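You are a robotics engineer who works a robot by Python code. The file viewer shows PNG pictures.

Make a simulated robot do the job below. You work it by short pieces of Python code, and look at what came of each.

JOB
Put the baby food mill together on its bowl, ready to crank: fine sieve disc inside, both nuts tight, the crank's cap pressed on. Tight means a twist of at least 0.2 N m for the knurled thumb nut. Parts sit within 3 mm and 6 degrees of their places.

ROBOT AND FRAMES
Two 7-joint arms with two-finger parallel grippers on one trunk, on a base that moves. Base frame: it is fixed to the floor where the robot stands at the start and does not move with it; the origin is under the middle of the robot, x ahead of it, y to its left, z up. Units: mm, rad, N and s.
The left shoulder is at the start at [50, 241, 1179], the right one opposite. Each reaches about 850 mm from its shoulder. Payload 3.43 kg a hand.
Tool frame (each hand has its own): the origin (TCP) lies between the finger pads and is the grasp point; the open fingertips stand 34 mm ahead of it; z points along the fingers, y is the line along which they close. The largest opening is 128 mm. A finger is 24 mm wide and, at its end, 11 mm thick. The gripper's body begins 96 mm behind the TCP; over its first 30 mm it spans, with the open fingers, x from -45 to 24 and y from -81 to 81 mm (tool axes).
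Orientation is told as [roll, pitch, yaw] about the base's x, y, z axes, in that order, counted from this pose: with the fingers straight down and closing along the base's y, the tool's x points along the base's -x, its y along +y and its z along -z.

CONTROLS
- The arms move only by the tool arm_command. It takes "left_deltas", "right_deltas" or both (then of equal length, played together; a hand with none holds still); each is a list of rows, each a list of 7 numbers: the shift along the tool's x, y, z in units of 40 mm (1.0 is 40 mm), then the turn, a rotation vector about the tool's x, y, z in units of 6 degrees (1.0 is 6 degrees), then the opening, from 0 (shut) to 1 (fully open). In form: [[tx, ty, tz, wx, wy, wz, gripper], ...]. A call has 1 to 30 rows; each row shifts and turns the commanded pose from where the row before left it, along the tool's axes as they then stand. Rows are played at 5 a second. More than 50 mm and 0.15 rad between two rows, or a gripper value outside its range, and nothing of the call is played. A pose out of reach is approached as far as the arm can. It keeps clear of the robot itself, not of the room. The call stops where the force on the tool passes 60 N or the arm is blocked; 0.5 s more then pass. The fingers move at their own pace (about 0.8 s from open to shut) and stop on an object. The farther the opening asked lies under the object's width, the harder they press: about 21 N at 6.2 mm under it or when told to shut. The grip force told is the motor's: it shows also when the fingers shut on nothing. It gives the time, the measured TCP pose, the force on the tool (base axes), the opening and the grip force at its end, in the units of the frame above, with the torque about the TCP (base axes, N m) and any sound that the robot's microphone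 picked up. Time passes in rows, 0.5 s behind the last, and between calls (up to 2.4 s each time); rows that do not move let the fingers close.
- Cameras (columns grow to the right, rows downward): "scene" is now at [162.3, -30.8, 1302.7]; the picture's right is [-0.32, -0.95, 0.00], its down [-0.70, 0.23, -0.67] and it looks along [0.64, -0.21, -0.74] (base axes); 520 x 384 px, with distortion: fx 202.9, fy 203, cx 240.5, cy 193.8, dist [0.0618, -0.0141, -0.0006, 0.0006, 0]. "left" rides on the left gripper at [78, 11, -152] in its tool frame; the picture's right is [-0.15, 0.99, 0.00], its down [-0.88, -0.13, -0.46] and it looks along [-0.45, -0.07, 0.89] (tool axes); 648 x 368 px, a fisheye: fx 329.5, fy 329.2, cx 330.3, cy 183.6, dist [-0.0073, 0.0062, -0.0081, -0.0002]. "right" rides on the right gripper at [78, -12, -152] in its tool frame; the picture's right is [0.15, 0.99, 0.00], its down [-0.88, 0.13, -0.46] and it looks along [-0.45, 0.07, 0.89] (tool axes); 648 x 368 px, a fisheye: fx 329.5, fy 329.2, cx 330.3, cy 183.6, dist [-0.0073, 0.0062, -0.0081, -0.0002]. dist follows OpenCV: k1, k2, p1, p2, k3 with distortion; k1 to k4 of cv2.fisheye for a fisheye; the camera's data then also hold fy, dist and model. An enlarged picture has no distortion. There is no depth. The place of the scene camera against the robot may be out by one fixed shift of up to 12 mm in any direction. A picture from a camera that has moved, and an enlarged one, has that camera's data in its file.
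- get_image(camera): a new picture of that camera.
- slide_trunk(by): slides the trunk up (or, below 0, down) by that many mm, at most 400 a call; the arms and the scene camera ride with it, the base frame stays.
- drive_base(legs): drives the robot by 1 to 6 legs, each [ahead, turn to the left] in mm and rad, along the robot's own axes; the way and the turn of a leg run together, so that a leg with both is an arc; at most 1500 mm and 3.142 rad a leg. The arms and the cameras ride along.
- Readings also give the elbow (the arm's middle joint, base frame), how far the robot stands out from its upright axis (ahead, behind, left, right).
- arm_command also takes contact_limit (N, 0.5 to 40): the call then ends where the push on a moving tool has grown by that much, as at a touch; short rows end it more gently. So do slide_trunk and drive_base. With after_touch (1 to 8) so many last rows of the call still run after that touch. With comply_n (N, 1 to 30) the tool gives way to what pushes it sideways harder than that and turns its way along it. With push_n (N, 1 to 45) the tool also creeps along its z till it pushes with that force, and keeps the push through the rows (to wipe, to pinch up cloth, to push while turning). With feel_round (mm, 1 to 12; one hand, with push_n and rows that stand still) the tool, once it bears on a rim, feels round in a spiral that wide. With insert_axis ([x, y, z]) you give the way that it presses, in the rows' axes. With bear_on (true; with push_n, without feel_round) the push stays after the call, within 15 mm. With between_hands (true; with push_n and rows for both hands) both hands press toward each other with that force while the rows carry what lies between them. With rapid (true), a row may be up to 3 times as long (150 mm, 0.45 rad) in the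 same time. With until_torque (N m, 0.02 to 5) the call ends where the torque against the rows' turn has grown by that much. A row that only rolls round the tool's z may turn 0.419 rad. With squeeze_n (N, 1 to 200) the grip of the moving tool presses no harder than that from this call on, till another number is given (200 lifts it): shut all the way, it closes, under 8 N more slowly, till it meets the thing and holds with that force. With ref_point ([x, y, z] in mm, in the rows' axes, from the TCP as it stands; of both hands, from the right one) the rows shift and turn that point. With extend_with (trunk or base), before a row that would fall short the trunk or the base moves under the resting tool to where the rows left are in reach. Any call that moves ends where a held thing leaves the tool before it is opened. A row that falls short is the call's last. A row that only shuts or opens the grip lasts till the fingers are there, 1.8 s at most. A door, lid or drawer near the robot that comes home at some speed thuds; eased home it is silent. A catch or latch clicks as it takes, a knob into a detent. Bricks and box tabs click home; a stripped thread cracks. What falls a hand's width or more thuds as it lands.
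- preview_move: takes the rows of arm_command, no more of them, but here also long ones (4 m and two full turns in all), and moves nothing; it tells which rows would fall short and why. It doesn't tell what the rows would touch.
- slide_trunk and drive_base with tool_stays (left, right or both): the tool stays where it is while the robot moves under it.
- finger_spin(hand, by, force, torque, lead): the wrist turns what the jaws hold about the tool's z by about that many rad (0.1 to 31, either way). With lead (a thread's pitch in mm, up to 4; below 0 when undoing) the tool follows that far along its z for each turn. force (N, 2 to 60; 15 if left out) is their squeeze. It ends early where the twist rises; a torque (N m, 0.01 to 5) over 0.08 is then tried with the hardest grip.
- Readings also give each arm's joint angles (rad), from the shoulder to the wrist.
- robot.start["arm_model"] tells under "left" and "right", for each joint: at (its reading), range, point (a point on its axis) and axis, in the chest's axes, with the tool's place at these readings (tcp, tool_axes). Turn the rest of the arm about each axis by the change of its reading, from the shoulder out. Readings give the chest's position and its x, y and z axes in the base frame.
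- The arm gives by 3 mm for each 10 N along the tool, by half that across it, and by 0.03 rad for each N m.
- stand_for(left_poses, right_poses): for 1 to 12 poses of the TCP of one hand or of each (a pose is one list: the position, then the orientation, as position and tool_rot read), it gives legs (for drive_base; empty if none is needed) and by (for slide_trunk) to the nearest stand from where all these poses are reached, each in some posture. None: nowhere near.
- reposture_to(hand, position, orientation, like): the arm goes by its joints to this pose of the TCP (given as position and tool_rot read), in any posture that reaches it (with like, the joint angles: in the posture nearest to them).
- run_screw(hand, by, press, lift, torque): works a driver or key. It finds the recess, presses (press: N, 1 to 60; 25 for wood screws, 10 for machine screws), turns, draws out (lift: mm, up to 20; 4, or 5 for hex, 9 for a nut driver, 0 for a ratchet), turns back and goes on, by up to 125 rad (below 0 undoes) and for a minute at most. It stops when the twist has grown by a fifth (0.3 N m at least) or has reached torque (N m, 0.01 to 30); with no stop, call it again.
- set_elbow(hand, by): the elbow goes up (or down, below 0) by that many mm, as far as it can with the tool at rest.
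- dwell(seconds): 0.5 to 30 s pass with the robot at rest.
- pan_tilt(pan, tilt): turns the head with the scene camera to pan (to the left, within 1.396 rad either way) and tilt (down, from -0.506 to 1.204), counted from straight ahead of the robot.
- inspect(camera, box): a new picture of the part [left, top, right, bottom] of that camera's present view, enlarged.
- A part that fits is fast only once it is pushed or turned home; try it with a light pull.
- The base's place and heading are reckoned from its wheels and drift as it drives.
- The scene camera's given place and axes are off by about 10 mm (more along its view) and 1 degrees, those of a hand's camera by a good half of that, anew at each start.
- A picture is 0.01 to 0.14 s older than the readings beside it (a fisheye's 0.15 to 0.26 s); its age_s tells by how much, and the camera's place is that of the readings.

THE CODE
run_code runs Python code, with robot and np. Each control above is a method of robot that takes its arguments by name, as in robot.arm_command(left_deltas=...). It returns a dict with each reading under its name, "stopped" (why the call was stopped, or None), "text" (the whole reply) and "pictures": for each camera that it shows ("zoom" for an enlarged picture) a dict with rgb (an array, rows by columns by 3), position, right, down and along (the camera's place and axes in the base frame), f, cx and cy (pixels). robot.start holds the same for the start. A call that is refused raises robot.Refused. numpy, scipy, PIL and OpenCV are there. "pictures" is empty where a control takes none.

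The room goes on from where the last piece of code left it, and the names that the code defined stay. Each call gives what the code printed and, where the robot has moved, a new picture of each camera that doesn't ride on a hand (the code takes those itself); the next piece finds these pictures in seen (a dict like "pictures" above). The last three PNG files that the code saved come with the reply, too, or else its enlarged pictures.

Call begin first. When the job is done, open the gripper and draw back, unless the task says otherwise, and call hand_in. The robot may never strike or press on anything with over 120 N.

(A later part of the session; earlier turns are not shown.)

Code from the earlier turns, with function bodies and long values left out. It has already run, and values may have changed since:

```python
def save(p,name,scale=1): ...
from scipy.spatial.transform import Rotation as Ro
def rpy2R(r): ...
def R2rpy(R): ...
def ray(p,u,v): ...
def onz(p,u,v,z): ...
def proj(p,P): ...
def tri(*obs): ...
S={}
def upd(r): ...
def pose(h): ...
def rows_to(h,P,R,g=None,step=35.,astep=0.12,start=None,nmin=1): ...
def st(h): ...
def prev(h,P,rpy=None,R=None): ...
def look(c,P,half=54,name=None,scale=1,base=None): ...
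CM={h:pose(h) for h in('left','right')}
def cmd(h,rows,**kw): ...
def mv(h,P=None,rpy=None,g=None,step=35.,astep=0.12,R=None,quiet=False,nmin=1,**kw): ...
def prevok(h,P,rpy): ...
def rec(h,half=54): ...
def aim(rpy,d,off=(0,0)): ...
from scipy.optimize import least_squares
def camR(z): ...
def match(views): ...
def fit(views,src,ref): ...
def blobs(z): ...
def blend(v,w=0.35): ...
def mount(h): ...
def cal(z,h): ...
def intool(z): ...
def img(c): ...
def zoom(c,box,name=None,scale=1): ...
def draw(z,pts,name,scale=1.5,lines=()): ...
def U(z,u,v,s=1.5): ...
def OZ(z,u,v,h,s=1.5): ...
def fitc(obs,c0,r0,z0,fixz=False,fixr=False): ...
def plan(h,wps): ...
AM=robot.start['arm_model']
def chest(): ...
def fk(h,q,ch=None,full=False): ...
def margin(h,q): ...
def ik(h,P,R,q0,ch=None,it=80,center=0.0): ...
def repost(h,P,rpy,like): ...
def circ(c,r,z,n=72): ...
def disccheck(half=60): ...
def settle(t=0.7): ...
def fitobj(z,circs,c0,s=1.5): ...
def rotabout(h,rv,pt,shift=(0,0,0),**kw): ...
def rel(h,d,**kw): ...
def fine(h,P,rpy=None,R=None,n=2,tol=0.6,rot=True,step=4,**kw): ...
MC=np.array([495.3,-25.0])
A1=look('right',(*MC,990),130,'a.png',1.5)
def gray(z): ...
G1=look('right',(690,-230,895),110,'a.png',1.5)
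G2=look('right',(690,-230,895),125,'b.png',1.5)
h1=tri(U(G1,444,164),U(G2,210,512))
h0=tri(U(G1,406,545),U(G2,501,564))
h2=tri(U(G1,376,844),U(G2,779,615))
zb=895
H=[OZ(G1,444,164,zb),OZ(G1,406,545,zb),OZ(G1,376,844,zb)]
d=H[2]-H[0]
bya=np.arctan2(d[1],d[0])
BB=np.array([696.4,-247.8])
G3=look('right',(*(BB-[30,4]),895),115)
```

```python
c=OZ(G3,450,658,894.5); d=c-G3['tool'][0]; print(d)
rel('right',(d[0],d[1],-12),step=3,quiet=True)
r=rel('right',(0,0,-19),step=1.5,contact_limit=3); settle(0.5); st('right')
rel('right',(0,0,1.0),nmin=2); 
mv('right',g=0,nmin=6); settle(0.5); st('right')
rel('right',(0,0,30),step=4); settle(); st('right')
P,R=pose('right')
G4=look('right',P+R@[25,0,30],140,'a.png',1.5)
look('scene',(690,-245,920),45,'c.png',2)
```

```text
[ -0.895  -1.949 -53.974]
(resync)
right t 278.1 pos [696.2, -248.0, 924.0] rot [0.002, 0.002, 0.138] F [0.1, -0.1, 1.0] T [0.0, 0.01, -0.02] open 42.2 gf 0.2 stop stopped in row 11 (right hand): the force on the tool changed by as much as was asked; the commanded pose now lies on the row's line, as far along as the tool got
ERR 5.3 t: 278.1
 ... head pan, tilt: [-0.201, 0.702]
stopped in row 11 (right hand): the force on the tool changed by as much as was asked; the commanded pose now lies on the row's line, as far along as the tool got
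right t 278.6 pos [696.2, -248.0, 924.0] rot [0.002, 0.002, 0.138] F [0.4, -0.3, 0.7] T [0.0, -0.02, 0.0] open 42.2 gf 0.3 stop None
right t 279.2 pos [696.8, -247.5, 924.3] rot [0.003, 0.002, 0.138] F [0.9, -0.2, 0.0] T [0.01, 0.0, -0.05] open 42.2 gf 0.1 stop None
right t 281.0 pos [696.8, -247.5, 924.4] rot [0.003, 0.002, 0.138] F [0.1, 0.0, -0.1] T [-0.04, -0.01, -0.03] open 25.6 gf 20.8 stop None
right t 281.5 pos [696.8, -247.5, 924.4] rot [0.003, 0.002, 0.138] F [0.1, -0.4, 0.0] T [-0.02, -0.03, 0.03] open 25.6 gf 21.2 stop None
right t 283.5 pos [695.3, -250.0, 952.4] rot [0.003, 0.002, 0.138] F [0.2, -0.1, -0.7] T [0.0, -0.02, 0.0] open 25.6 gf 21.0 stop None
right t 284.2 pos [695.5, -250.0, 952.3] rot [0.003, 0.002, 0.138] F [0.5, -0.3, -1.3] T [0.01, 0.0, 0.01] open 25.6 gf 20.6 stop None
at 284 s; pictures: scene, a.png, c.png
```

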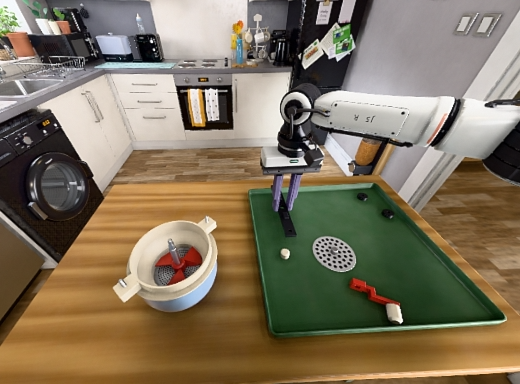

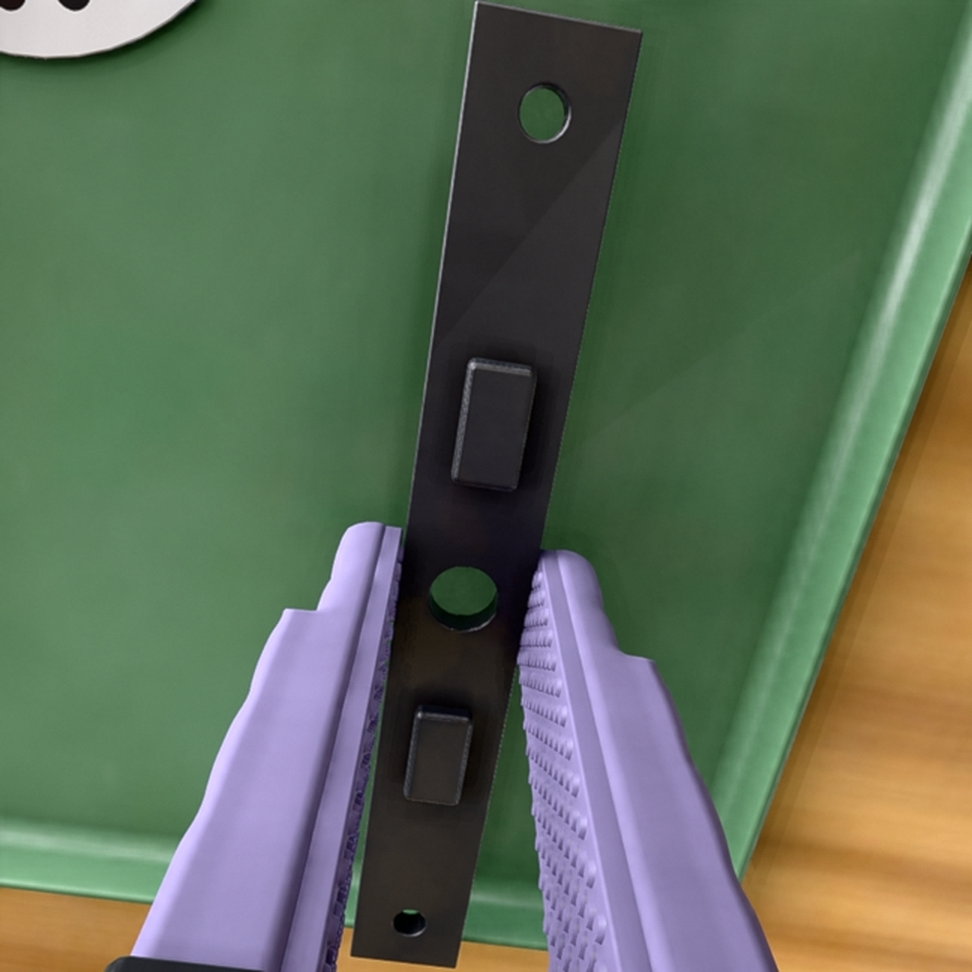

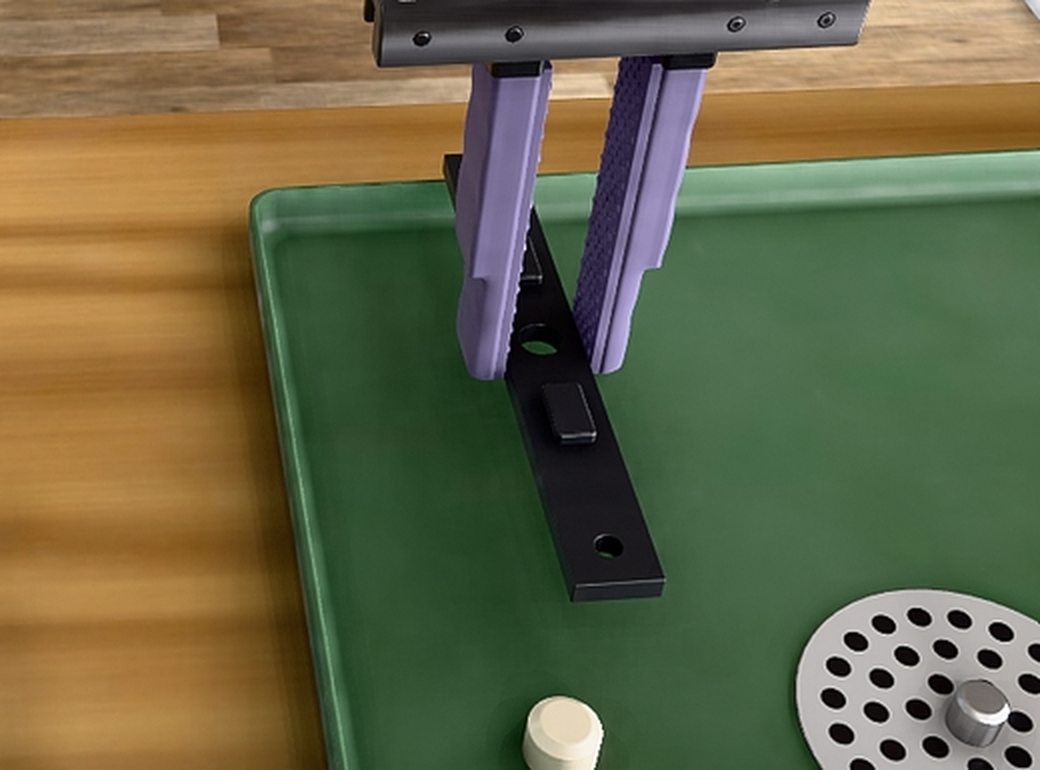

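```python
def holes_tool(z,pts,s=1.5):
    zt=intool(z); rs=[ray(*U(zt,u,v,s)) for u,v in pts]
    def res(x):
        X=[o+d*t for (o,d),t in zip(rs,x)]
        return [np.linalg.norm(X[0]-X[2])-170,*(X[0]+X[2]-2*X[1])]
    s_=least_squares(res,[170,180,230]); return np.array([o+d*t for (o,d),t in zip(rs,s_.x)]),s_.fun
HT,f=holes_tool(G4,[(545,113),(463,598),(409,922)]); print(HT,f)
print([OZ(intool(G4),u,v,28.5) for u,v in [(545,113),(463,598),(409,922)]])
sy=-0.648
mv('right',(695,-250,1100),step=20)
mv('right',(MC[0]-19,MC[1]-25,1110),[0,0,sy],step=22,astep=0.08)
mv('right',(MC[0]-19,MC[1]-25,1080),[0,0,sy],step=6); settle(); st('right')
G5=look('right',(*(MC+[-15,10]),1015),130,'a.png',1.5)
```

```text
[[ 85.049   0.234  30.343]
 [  0.051  -0.142  29.964]
 [-84.948  -0.334  29.574]] [-0.    -0.001  0.183 -0.012]
[array([84.934,  0.117, 28.5  ]), array([ 0.679, -0.231, 28.5  ]), array([-83.958,  -0.399,  28.5  ])]
right t 286.3 pos [692.7, -250.4, 1098.4] rot [0.003, 0.002, 0.138] F [-0.2, -0.3, -0.1] T [-0.02, 0.0, -0.02] open 25.6 gf 21.0 stop None
right t 289.6 pos [477.7, -49.5, 1111.5] rot [0.001, 0.0, -0.649] F [0.3, 0.4, -0.1] T [0.02, 0.01, -0.01] open 25.6 gf 20.5 stop None
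right t 291.0 pos [478.0, -48.7, 1079.4] rot [0.0, 0.003, -0.647] F [-0.7, 1.5, 0.1] T [-0.01, 0.02, -0.01] open 25.6 gf 21.0 stop None
right t 291.7 pos [478.1, -48.8, 1079.8] rot [0.001, 0.003, -0.647] F [-0.2, -0.1, -0.7] T [0.01, 0.01, 0.01] open 25.6 gf 20.9 stop None
at 292 s; pictures: scene, a.png
```

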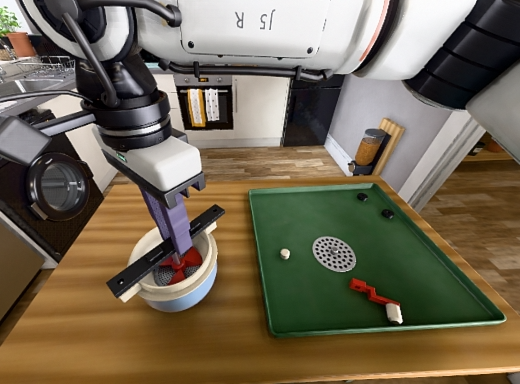

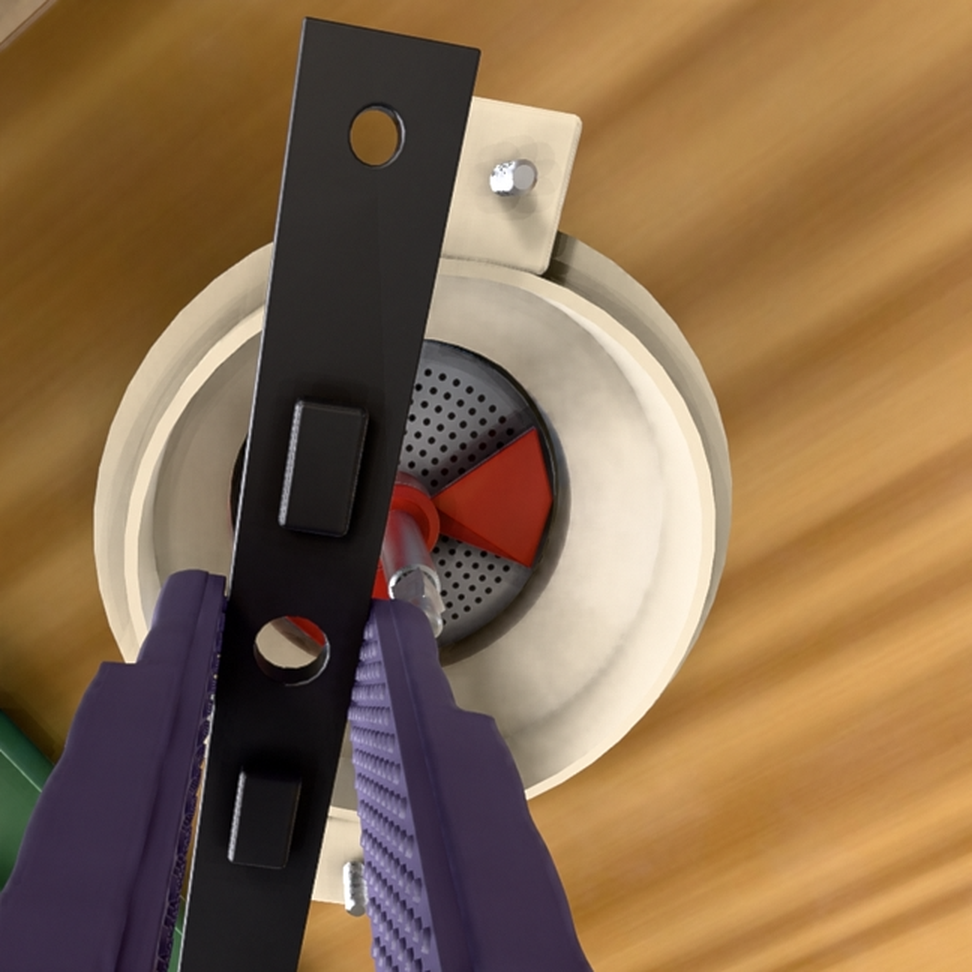

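```python
for zz in(1014,1016,1018):
    a,b=OZ(G5,524,176,zz),OZ(G5,357,908,zz); print(zz,a,b,np.linalg.norm(a-b),(a+b)/2,np.arctan2(*(b-a)[1::-1]))
Pt,Rt=G5['tool']; Hw=Pt+HT@Rt.T; print(Hw, np.arctan2(*(Hw[2]-Hw[0])[1::-1]))
a,b=OZ(G5,524,176,1016),OZ(G5,357,908,1016)
dy=np.arctan2(*(b-a)[1::-1])-np.arctan2(*(Hw[2]-Hw[0])[1::-1]); d=(a+b)/2-(Hw[0]+Hw[2])/2; print(dy,d)
mv('right',CM['right'][0]+[d[0],d[1],-8],R=Ro.from_rotvec([0,0,dy]).as_matrix()@CM['right'][1],step=4); settle(); st('right')
G6=look('right',(*(MC+[-15,10]),1030),130,'a.png',1.5)
look('scene',(*MC,1015),50,'c.png',2)
```

```text
1014 [ 428.487   26.562 1014.   ] [ 564.093  -76.431 1014.   ] 170.28389687778954 [ 496.29   -24.934 1014.   ] -0.6495585630542717
1016 [ 428.334   26.181 1016.   ] [ 562.645  -75.829 1016.   ] 168.6580356888405 [ 495.489  -24.824 1016.   ] -0.6495585630542713
1018 [ 428.181   25.8   1018.   ] [ 561.197  -75.227 1018.   ] 167.0321744998913 [ 494.689  -24.714 1018.   ] -0.6495585630542716
[[ 410.273    2.249 1050.11 ]
 [ 477.855  -49.304 1050.313]
 [ 545.547 -100.711 1050.527]] -0.6505820298694753
0.0010234668152040438 [ 17.579  24.407 -34.319]
right t 293.6 pos [493.6, -23.8, 1071.0] rot [0.0, 0.003, -0.647] F [0.4, 0.5, 0.1] T [-0.02, -0.01, 0.03] open 25.6 gf 21.7 stop None
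right t 294.3 pos [493.6, -24.1, 1071.2] rot [0.001, 0.003, -0.647] F [-0.4, 0.9, -0.6] T [0.0, -0.03, 0.02] open 25.6 gf 20.9 stop None
at 294 s; pictures: scene, a.png, c.png
```

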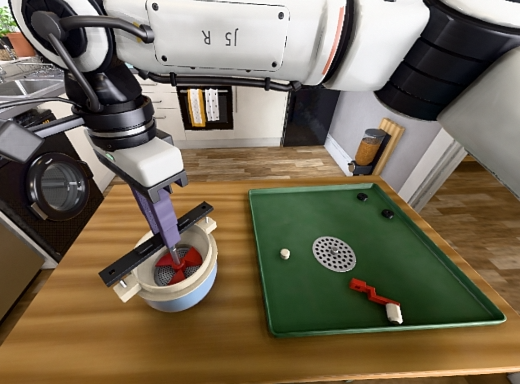

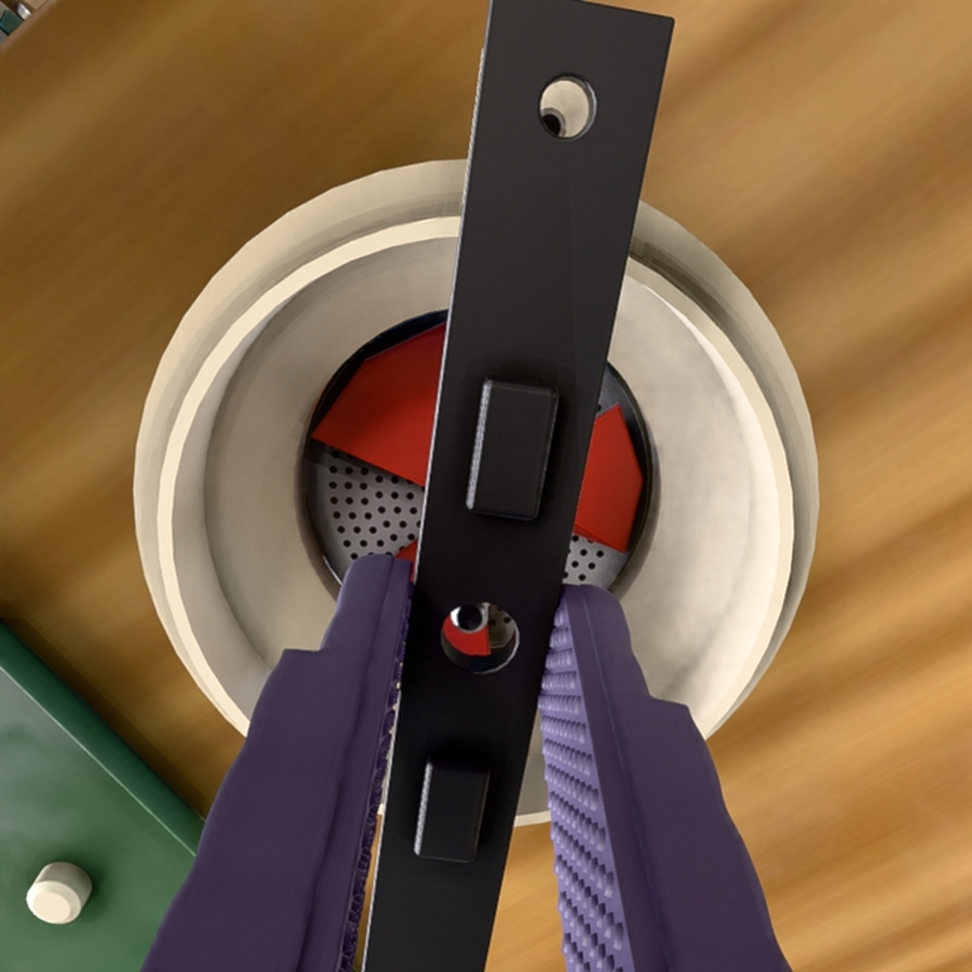

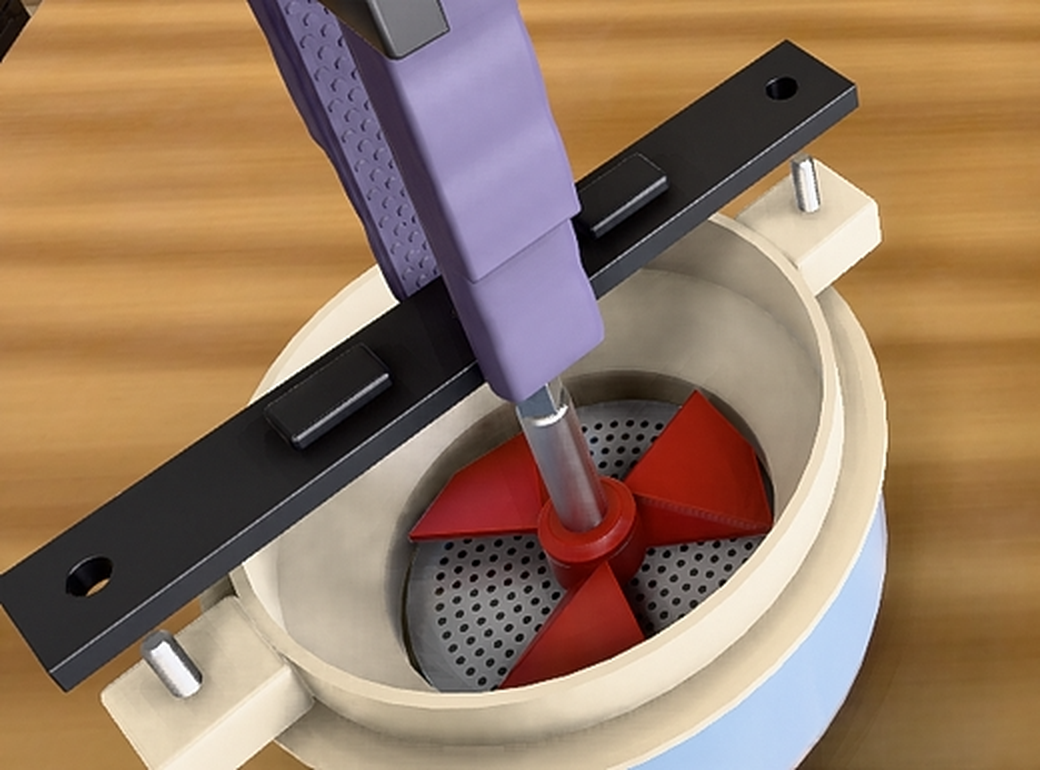

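```python
Pt,Rt=G6['tool']; Hw=Pt+HT@Rt.T
print('holes now',[OZ(intool(G6),u,v,30) for u,v in [(567,107),(481,636)]])
print('stud',Rt.T@(OZ(G6,553,124,1015)-Hw[0]))
for zz in (1026,1028,1030): print('shaft',zz,Rt.T@(OZ(G6,468,616,zz)-Hw[1]))
print('shaft A1',OZ(A1,471,590,1028),OZ(A1,553,129,1015),OZ(A1,421,883,1015))
```

```text
holes now [array([85.062,  0.082, 30.   ]), array([ 0.225,  0.318, 30.   ])]
stud [-1.159 -0.375 25.976]
shaft 1026 [-2.46  -1.742 15.167]
shaft 1028 [-1.645 -1.836 13.169]
shaft 1030 [-0.831 -1.93  11.17 ]
shaft A1 [ 494.53   -27.937 1028.   ] [ 428.039   23.661 1015.   ] [ 562.97   -78.345 1015.   ]
at 294 s; pictures: none, as the robot has not moved
```

```python
d=Rt@np.array([-1.2,-0.8,0])
rel('right',(d[0],d[1],-14),step=2); settle(); st('right')
G7=look('right',(*(MC+[-25,18]),1020),110,'a.png',1.5)
look('scene',(*MC,1015),50,'c.png',2)
```

```text
right t 296.2 pos [493.7, -28.2, 1057.4] rot [0.001, 0.003, -0.647] F [-0.2, -0.2, 0.4] T [0.02, -0.01, 0.0] open 25.6 gf 21.2 stop None
right t 296.9 pos [493.6, -28.3, 1057.6] rot [0.001, 0.003, -0.647] F [0.1, -1.4, 0.0] T [0.0, 0.01, 0.0] open 25.6 gf 20.9 stop None
at 297 s; pictures: scene, a.png, c.png
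```

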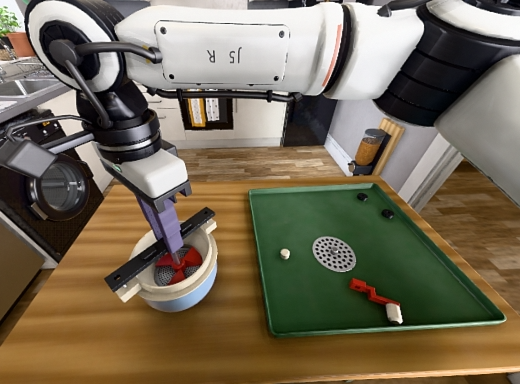

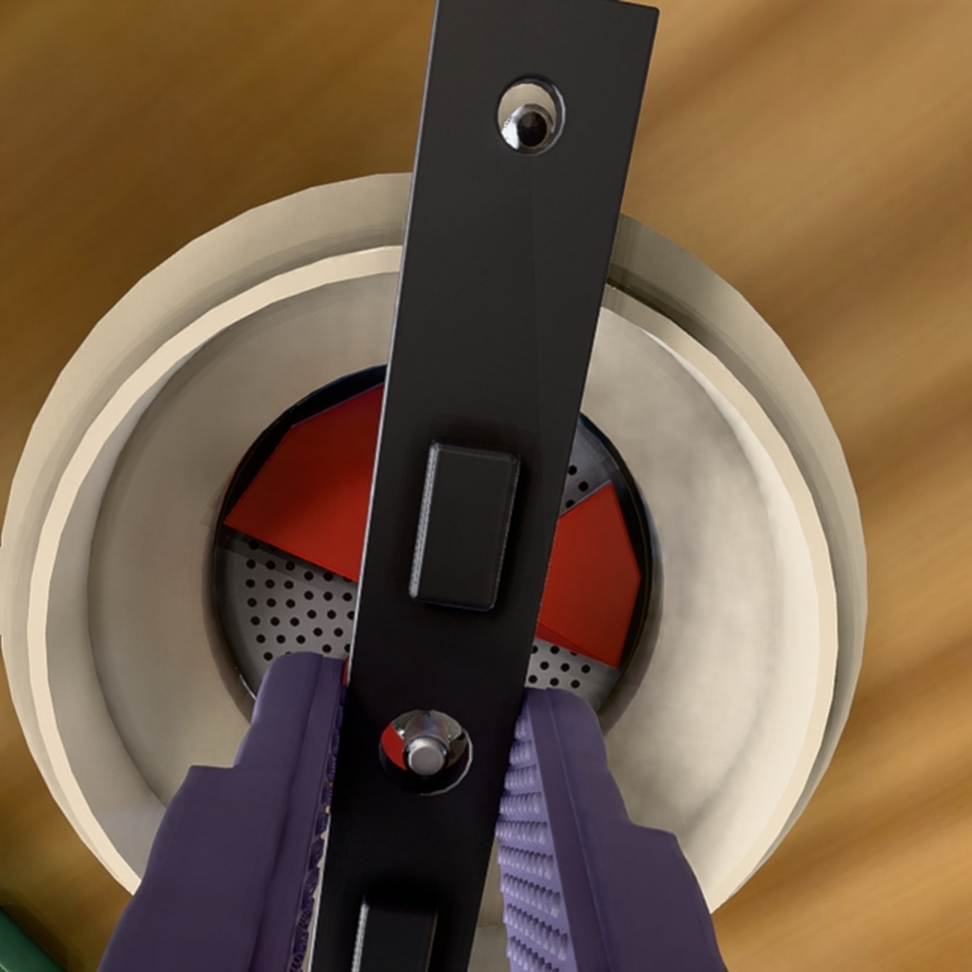

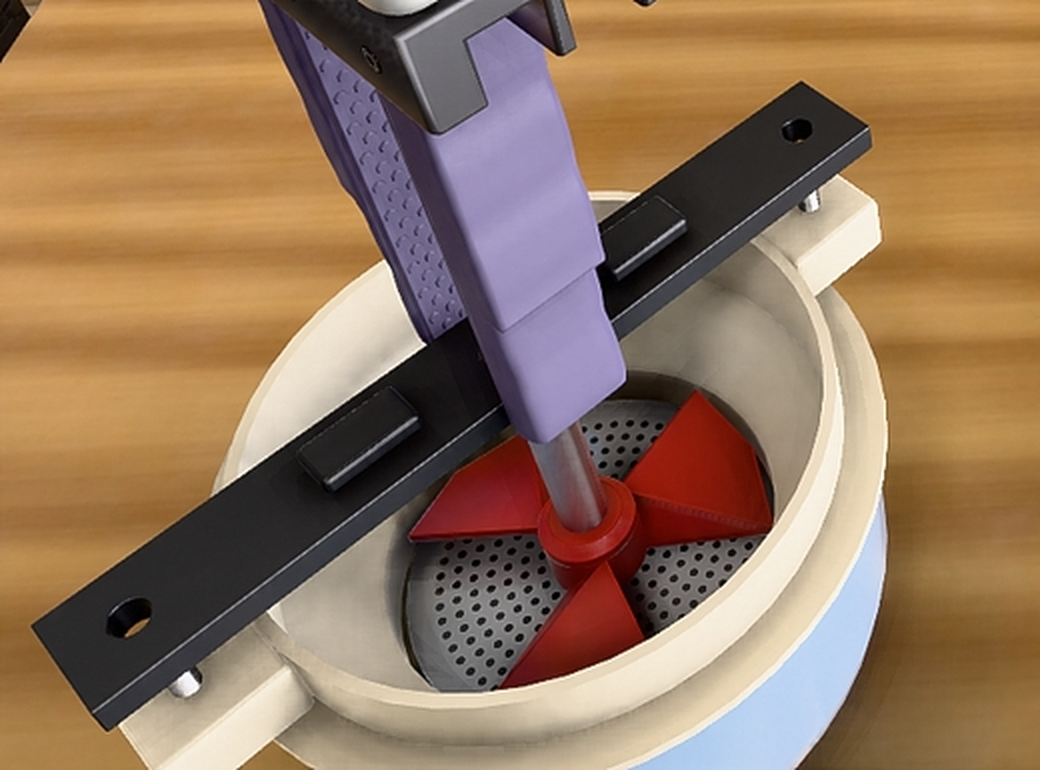

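```python
Pt,Rt=G7['tool']; Hw=Pt+HT@Rt.T
print('stud',Rt.T@(OZ(G7,532,130,1015)-Hw[0]),'shaft',Rt.T@(OZ(G7,426,758,1028)-Hw[1]))
d=Rt@np.array([-0.6,0.4,0])
rel('right',(d[0],d[1],-2),nmin=2,quiet=True)
r=rel('right',(0,0,-25),step=1.2,contact_limit=3); settle(); st('right')
G8=look('right',(*(MC+[-25,18]),1010),115,'a.png',1.5)
look('scene',(*MC,1015),50,'c.png',2)
```

```text
stud [-0.866  1.161 11.712] shaft [-0.655  0.448 -1.102]
(resync)
right t 301.9 pos [494.5, -27.0, 1035.0] rot [0.001, 0.003, -0.647] F [-0.4, -0.3, -0.5] T [0.02, 0.02, 0.01] open 25.6 gf 21.1 stop stopped in row 19 (right hand): the force on the tool changed by as much as was asked; the commanded pose now lies on the row's line, as far along as the tool got
ERR 4.0 t: 301.9
 ... head pan, tilt: [-0.201, 0.702]
stopped in row 19 (right hand): the force on the tool changed by as much as was asked; the commanded pose now lies on the row's line, as far along as the tool got
right t 302.6 pos [494.5, -27.0, 1035.0] rot [0.001, 0.003, -0.647] F [0.5, 0.1, 0.9] T [0.0, -0.01, 0.01] open 25.6 gf 20.7 stop None
at 303 s; pictures: scene, a.png, c.png
```

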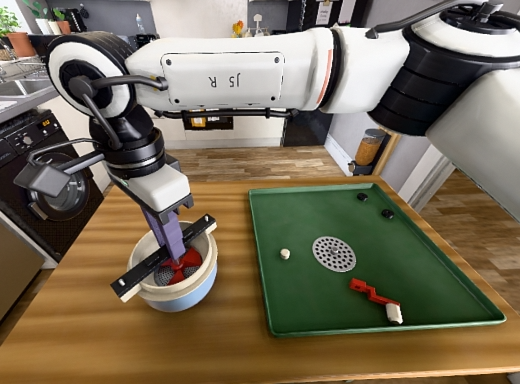

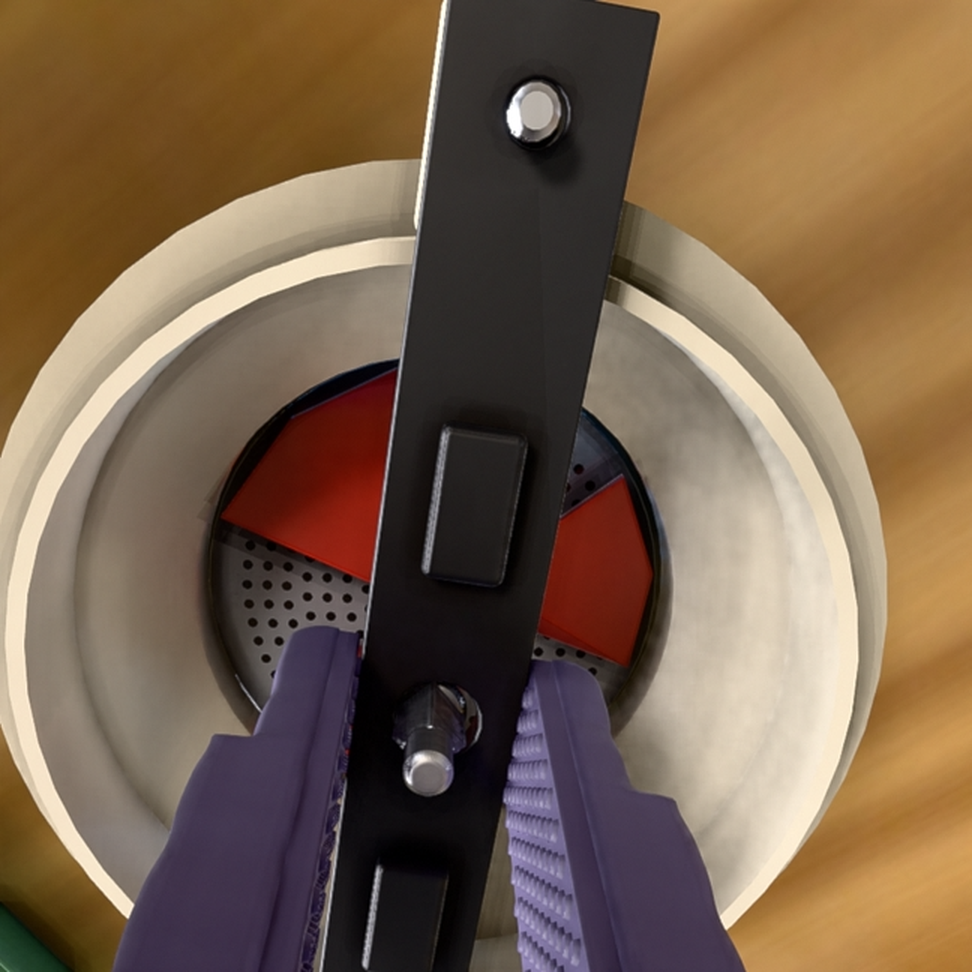

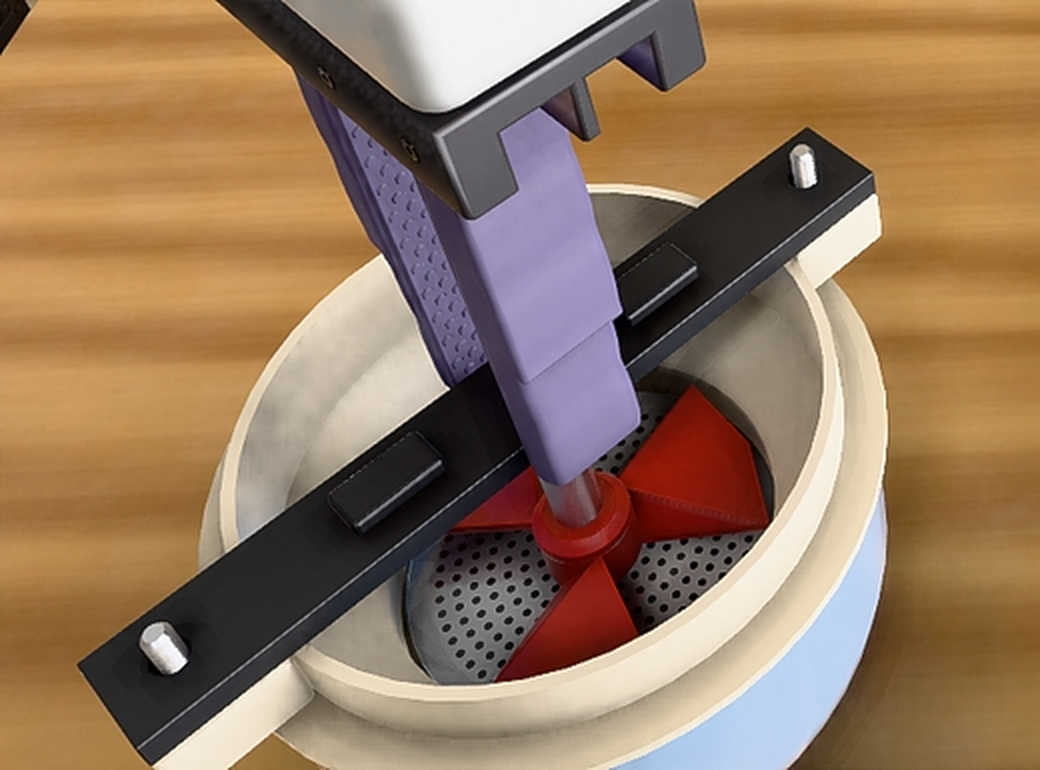

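```python
mv('right',g=0.35,nmin=4)
rel('right',(0,0,60),step=5,quiet=True); settle(); st('right')
G9=look('right',(*(MC+[-10,8]),1010),125,'a.png',1.5)
mv('right',(520,-80,1120),step=15,quiet=True)
mv('right',(730,-510,1020),[0,0,-0.65],g=1,step=25); settle(); st('right')
N1=look('right',(742,-515,898),80,'b.png',1.5)
look('scene',(742,-515,898),24,'c.png',2)
print(S['right_joint angles'])
```

```text
right t 303.7 pos [494.6, -27.0, 1035.0] rot [0.001, 0.003, -0.647] F [0.1, 0.3, 0.0] T [-0.02, -0.02, -0.03] open 44.5 gf 0.1 stop None
right t 307.2 pos [495.5, -25.1, 1094.9] rot [0.001, 0.003, -0.647] F [-0.3, 0.6, -0.4] T [0.01, -0.02, 0.03] open 44.5 gf 0.1 stop None
right t 313.0 pos [731.6, -508.1, 1020.9] rot [-0.002, 0.0, -0.645] F [0.5, 0.5, 0.3] T [0.03, -0.01, 0.0] open 127.8 gf 0.1 stop None
right t 313.7 pos [731.5, -507.8, 1021.0] rot [-0.002, -0.003, -0.646] F [-0.3, -0.8, -0.3] T [0.02, 0.01, 0.05] open 127.8 gf 0.1 stop None
[1.749, 1.086, -1.604, 1.272, -1.532, 1.714, -2.03]
at 314 s; pictures: scene, a.png, b.png, c.png
```

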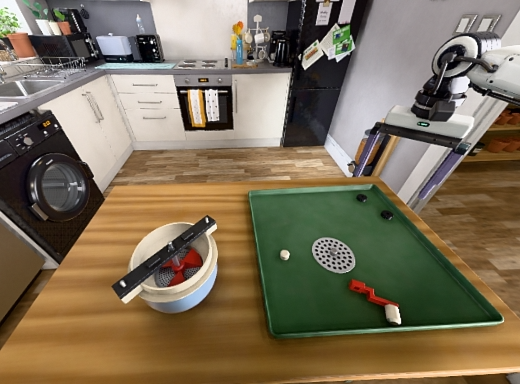

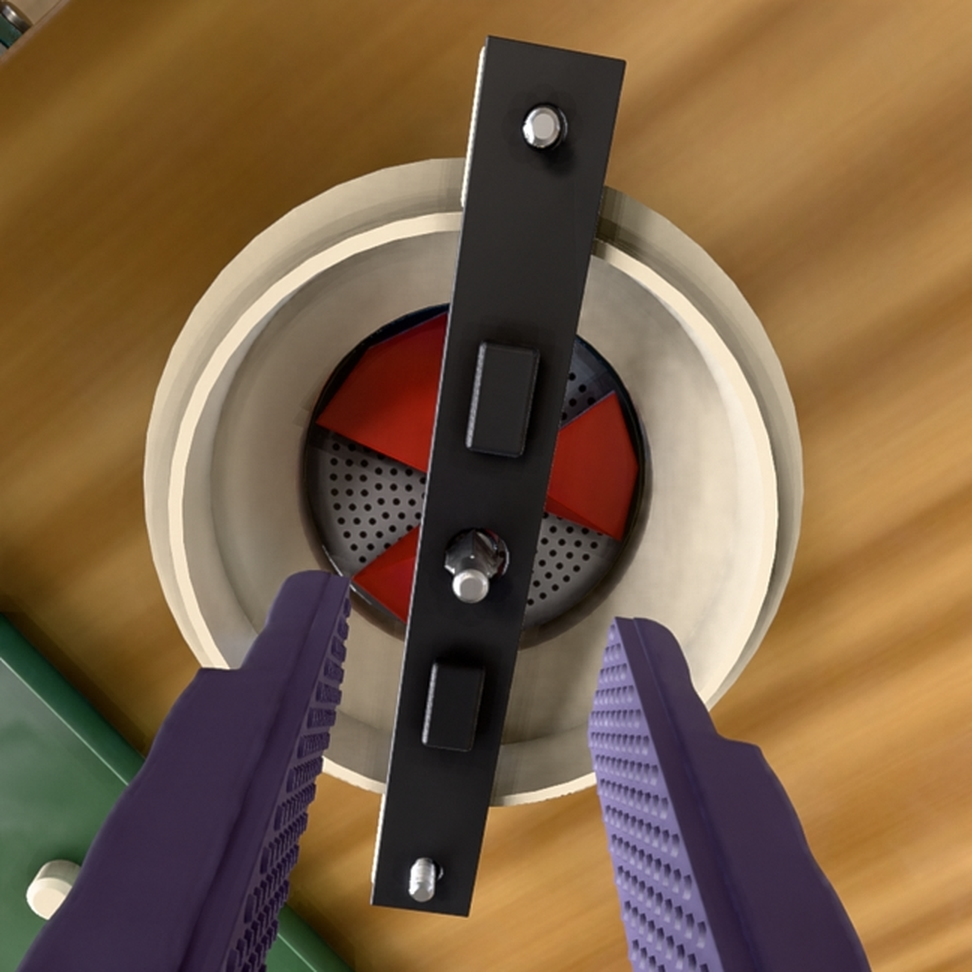

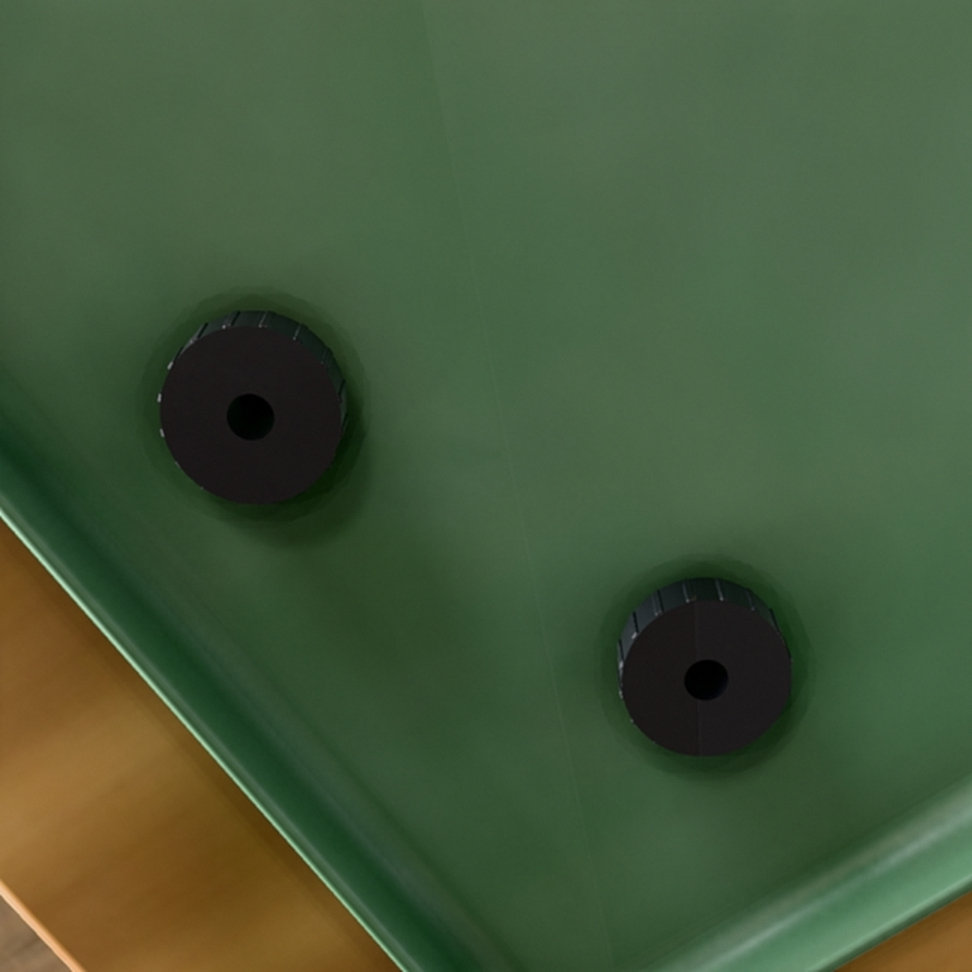

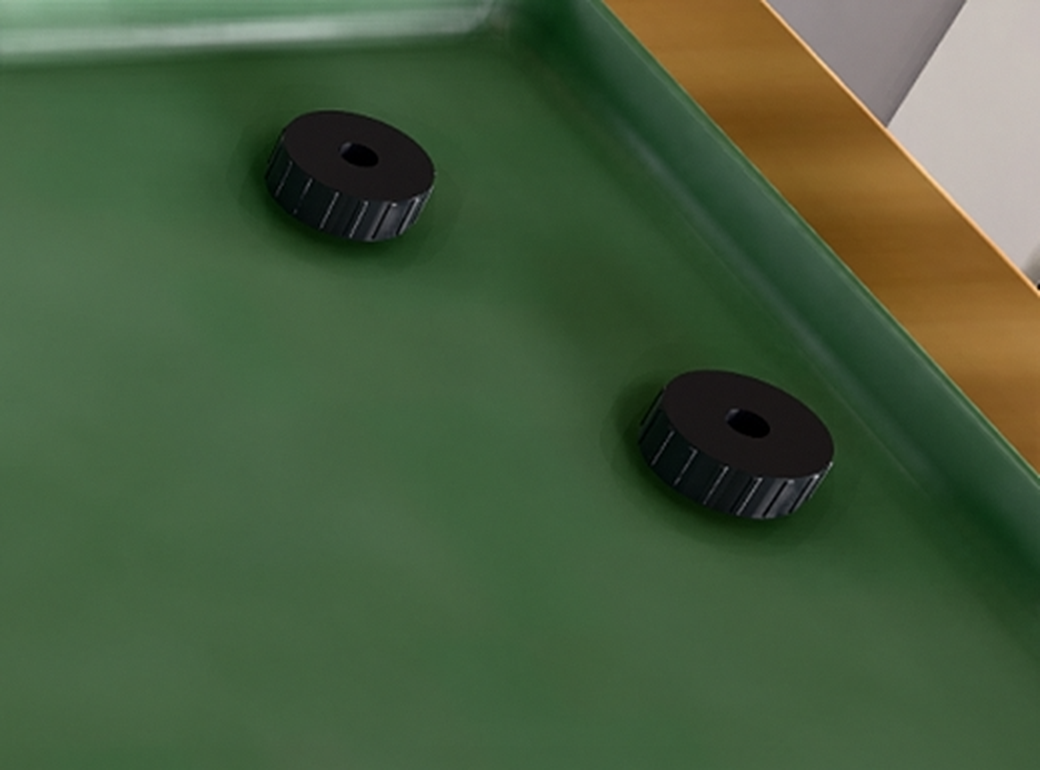

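```python
for zz in (899,901): print([OZ(N1,u,v,zz) for u,v in [(250,417),(706,680)]], np.linalg.norm(OZ(N1,160,415,zz)-OZ(N1,341,415,zz)),np.linalg.norm(OZ(N1,227,417,zz)-OZ(N1,274,417,zz)))
SN,SF=OZ(G9,542,127,1015.5),OZ(G9,421,893,1015.5); print(SN,SF,np.linalg.norm(SN-SF),OZ(G9,470,586,1028))
print(S['chest position'],S['left_joint angles'])
MC=(SN+SF)[:2]/2; uo=(SN-SF)/np.linalg.norm(SN-SF); sy=np.arctan2(-uo[1],-uo[0]); print(MC,uo,sy)
rng=np.random.default_rng(0); rg=np.array(AM['left']['range'])
for tilt in (np.pi/2,1.3):
    Rl=rpy2R([0,tilt,sy+np.pi]); tip=np.array([*MC,987])+uo*83; Pl=tip-Rl[:,2]*34
    print(tilt,Pl,Rl)
    sols=[]
    for k in range(30):
        q,e,el=ik('left',Pl,Rl,rng.uniform(rg[:,0],rg[:,1]),center=0.2)
        if e<1 and all(np.abs(q-s_).max()>0.3 for s_ in sols): sols.append(q); print(q,margin('left',q).min().round(2),el.round())
```

```text
[array([ 712.998, -538.011,  899.   ]), array([ 781.895, -497.608,  899.   ])] 26.258287052841922 6.8218411094670115
[array([ 712.641, -537.503,  901.   ]), array([ 781.018, -497.406,  901.   ])] 26.059811213067793 6.770277553920522
[ 426.976   25.808 1015.5  ] [ 562.072  -76.461 1015.5  ] 169.43971569527451 [ 493.33   -25.008 1028.   ]
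[116.7, -192.1, 1184.9] [2.819, 1.264, -2.255, 1.798, -1.126, 2.005, -2.637]
[494.524 -25.326] [-0.797  0.604  0.   ] -0.6479711968879915
1.5707963267948966 [401.239  45.292 987.   ] [[ 0.    -0.604  0.797]
 [-0.    -0.797 -0.604]
 [ 1.     0.    -0.   ]]
[-0.02   1.521 -0.901  2.376  1.038  0.556  2.923] 0.08 [  26.  354. 1154.]
[2.897 1.633 2.472 2.376 1.016 0.541 2.941] 0.06 [  22.  352. 1150.]
[-0.53   0.117  0.363  2.376 -1.44   1.121 -1.213] 0.14 [-46.  56. 910.]
[-0.698  0.713  0.151  2.376 -0.988  0.522 -1.511] 0.14 [-86. 214. 994.]
[ 0.788  1.531 -1.724  2.376 -2.061 -0.588 -0.252] 0.14 [  34.  356. 1160.]
[-0.535  0.128  0.358  2.376  1.707 -1.108  1.926] 0.14 [-48.  59. 911.]
[-0.738  0.951  0.074  2.376 -0.507  0.351 -1.94 ] 0.14 [ -72.  268. 1039.]
[-0.721  1.331 -0.113  2.376 -2.445 -0.394  0.078] 0.14 [ -18.  333. 1114.]
1.3 [402.227  44.544 996.095] [[ 0.213 -0.604  0.768]
 [-0.161 -0.797 -0.582]
 [ 0.964  0.    -0.267]]
at 314 s; pictures: none, as the robot has not moved
```

```python
r=upd(robot.slide_trunk(by=38)); print(r['stopped'],S['chest position'],S['trunk travel left (down, up)'])
CM={h:pose(h) for h in('left','right')}; st('left'); st('right')
Rl=rpy2R([0,np.pi/2,sy+np.pi]); tip=np.array([*MC,987])+uo*83.5; Pl=tip-Rl[:,2]*34
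side=np.array([0.604,0.797,0])
for Pp in (Pl+[0,0,70]+side*120, Pl+[0,0,65],Pl):
  print(Pp)
  for q0 in ([-0.7,0.9,0.1,2.376,-0.5,0.35,-1.94],[0.788,1.531,-1.724,2.376,-2.061,-0.588,-0.252],[-0.53,0.117,0.363,2.376,-1.44,1.121,-1.213]):
    q,e,el=ik('left',Pp,Rl,q0,center=0.2); print(q,round(e,1),margin('left',q).min().round(2),el.round())
print(R2rpy(Rl))
```

```text
None [117.3, -193.7, 1220.5] [-395.0, 6.0]
left t 314.7 pos [330.6, 300.0, 1220.5] rot [0.0, -0.002, 0.272] F [0.0, 0.3, 0.4] T [0.02, 0.02, -0.01] open 128.1 gf 0.1 stop None
right t 314.7 pos [732.6, -508.4, 1058.2] rot [-0.002, -0.003, -0.646] F [-0.2, 0.0, -0.4] T [0.0, -0.02, 0.02] open 127.8 gf 0.0 stop None
[ 473.321  141.233 1057.   ]
[-0.427  1.134  0.1    2.097 -0.354  0.499 -1.765] 0.0 0.42 [ -12.  313. 1095.]
[ 0.961  1.556 -1.555  2.097 -2.474 -0.576  0.491] 0.0 0.39 [  34.  355. 1207.]
[-0.151  0.349  0.424  2.097 -1.368  1.167 -1.036] 0.0 0.42 [ 44. 154. 932.]
[ 400.841   45.593 1052.   ]
[-0.797  1.006  0.188  2.45  -0.484  0.308 -1.872] 0.0 0.06 [ -71.  278. 1093.]
[ 0.83   1.609 -1.684  2.451 -2.057 -0.535 -0.193] 0.0 0.06 [  19.  352. 1213.]
[-0.506  0.16   0.392  2.45  -1.45   1.105 -1.089] 0.0 0.06 [-42.  70. 945.]
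[400.841  45.593 987.   ]
[-0.697  0.872 -0.004  2.273 -0.544  0.432 -1.997] 0.0 0.24 [ -74.  249. 1055.]
[ 0.743  1.452 -1.764  2.273 -2.095 -0.661 -0.273] 0.0 0.24 [  50.  355. 1177.]
[-0.56   0.123  0.328  2.273 -1.388  1.102 -1.363] 0.0 0.24 [-54.  54. 950.]
solution.py:74: UserWarning: Gimbal lock detected. Setting third angle to zero since it is not possible to uniquely determine all angles.
[-2.494  1.571  0.   ]
at 315 s; pictures: scene
```

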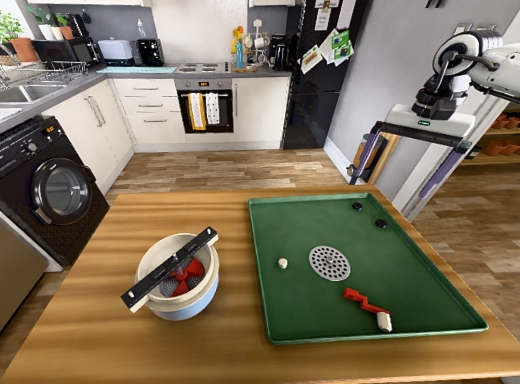

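```python
Pp=np.array([480,215,1140.])
q,e,el=ik('left',Pp,Rl,[-0.7,0.9,0.1,2.2,-0.5,0.45,-1.9],center=0.2); print(q,e,el)
mv('left',g=0.45,nmin=3,quiet=True)
r=repost('left',Pp,[0,np.pi/2,sy+np.pi],q); print(r['text'][-600:])
print(pose('left')[1])
def planR(h,wps):
    st0=CM[h]; rows=[]
    for P,R in wps:
        rows+=rows_to(h,P,R,step=50,astep=0.25,start=st0); st0=(np.array(P,float),R)
    return robot.preview_move(**{h+'_deltas':rows})['text']
print(planR('left',[(Pl+[0,0,50]+side*120,Rl),(Pl+[0,0,45],Rl),(Pl,Rl)]))
save(img('left'),'a.png',1.5)
```

```text
[-0.583  1.3    0.487  1.973 -0.233  0.66  -1.594] 0.007090223968826001 [  -7.832  334.54  1149.374]
left t 323.6 pos [479.9, 215.0, 1140.0] rot [-2.4, 1.567, 0.093] F [1.3, 0.2, 0.3] T [-0.01, 0.01, 0.02] open 58.0 gf 0.1 stop None
[-0.623, 1.319, 0.497, 1.972, -0.176, 0.654, -1.656] [-7.5, 337.5, 1159.8]
7.5, 337.5, 1159.8]
right_position: [732.5, -508.6, 1058.6]
right_tool_rot: [-0.002, -0.003, -0.646]
right_wrist_force: [0.3, -1.1, -0.4]
right_torque: [0.0, 0.0, 0.0]
right_opening: 127.8
right_gripper_force: 0.0
right_joint angles: [1.754, 1.086, -1.614, 1.272, -1.527, 1.71, -2.032]
right_elbow: [457.3, -623.1, 1250.4]
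trunk travel left (down, up): [-395.0, 6.0]
robot x, y, heading: [118.0, -186.9, 0.283]
stands out: [577.0, 280.0, 606.0, 564.0]
chest position: [117.8, -193.4, 1223.6]
chest axes: [[0.9619, 0.2733, 0.0], [-0.2733, 0.9619, 0.0], [0.0, 0.0, 1.0]]
head pan, tilt: [-0.201, 0.702]
[[-0.004 -0.604  0.797]
 [-0.    -0.797 -0.604]
 [ 1.    -0.003  0.003]]
every row is in reach
at 324 s; pictures: scene, a.png
```

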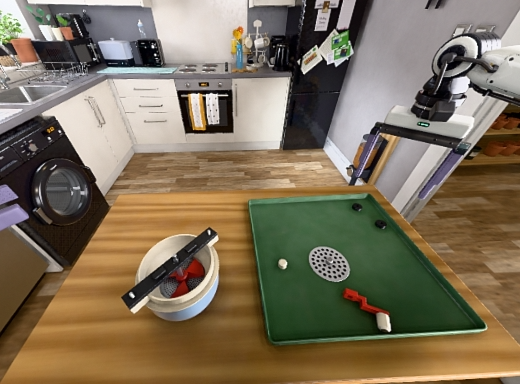

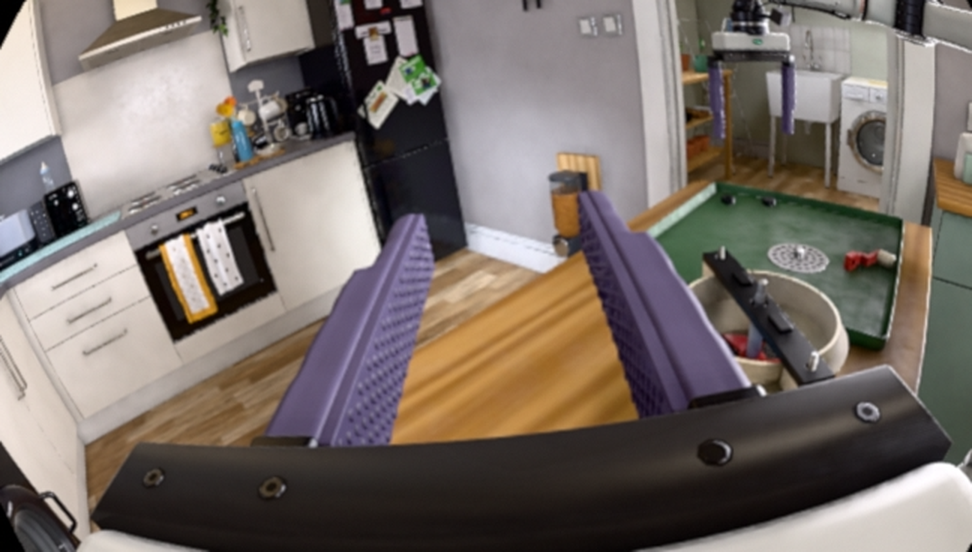

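```python
wp=[(Pl+[0,0,52]+side*120+uo*10,Rl),(Pl+[0,0,52]+uo*10,Rl)]
print(planR('left',wp))
mv('left',wp[0][0],R=Rl,step=12)
mv('left',wp[1][0],R=Rl,step=6,contact_limit=5); settle(); st('left'); print(S['left_joint angles'],S['left_elbow'])
L1=look('left',(*SN[:2],1005),90); draw(L1,[SN,SF,(*MC,1028)],'a.png')
look('scene',(*SN[:2],1005),55,'c.png',2)
```

```text
every row is in reach
left t 326.1 pos [464.7, 145.9, 1038.4] rot [1.204, 1.568, -2.585] F [-0.2, -0.4, 0.1] T [0.02, -0.04, -0.04] open 58.0 gf 0.0 stop None
left t 331.3 pos [392.2, 50.8, 1038.0] rot [0.767, 1.567, -3.021] F [-0.3, -0.7, -0.6] T [0.0, 0.0, 0.01] open 58.0 gf 0.1 stop None
left t 332.0 pos [392.4, 51.1, 1037.9] rot [0.807, 1.567, -2.981] F [0.9, 0.1, 0.0] T [0.01, 0.0, 0.01] open 58.0 gf 0.1 stop None
[-0.848, 1.007, 0.182, 2.41, -0.349, 0.353, -2.049] [-79.8, 277.9, 1102.5]
at 332 s; pictures: scene, a.png, c.png
```

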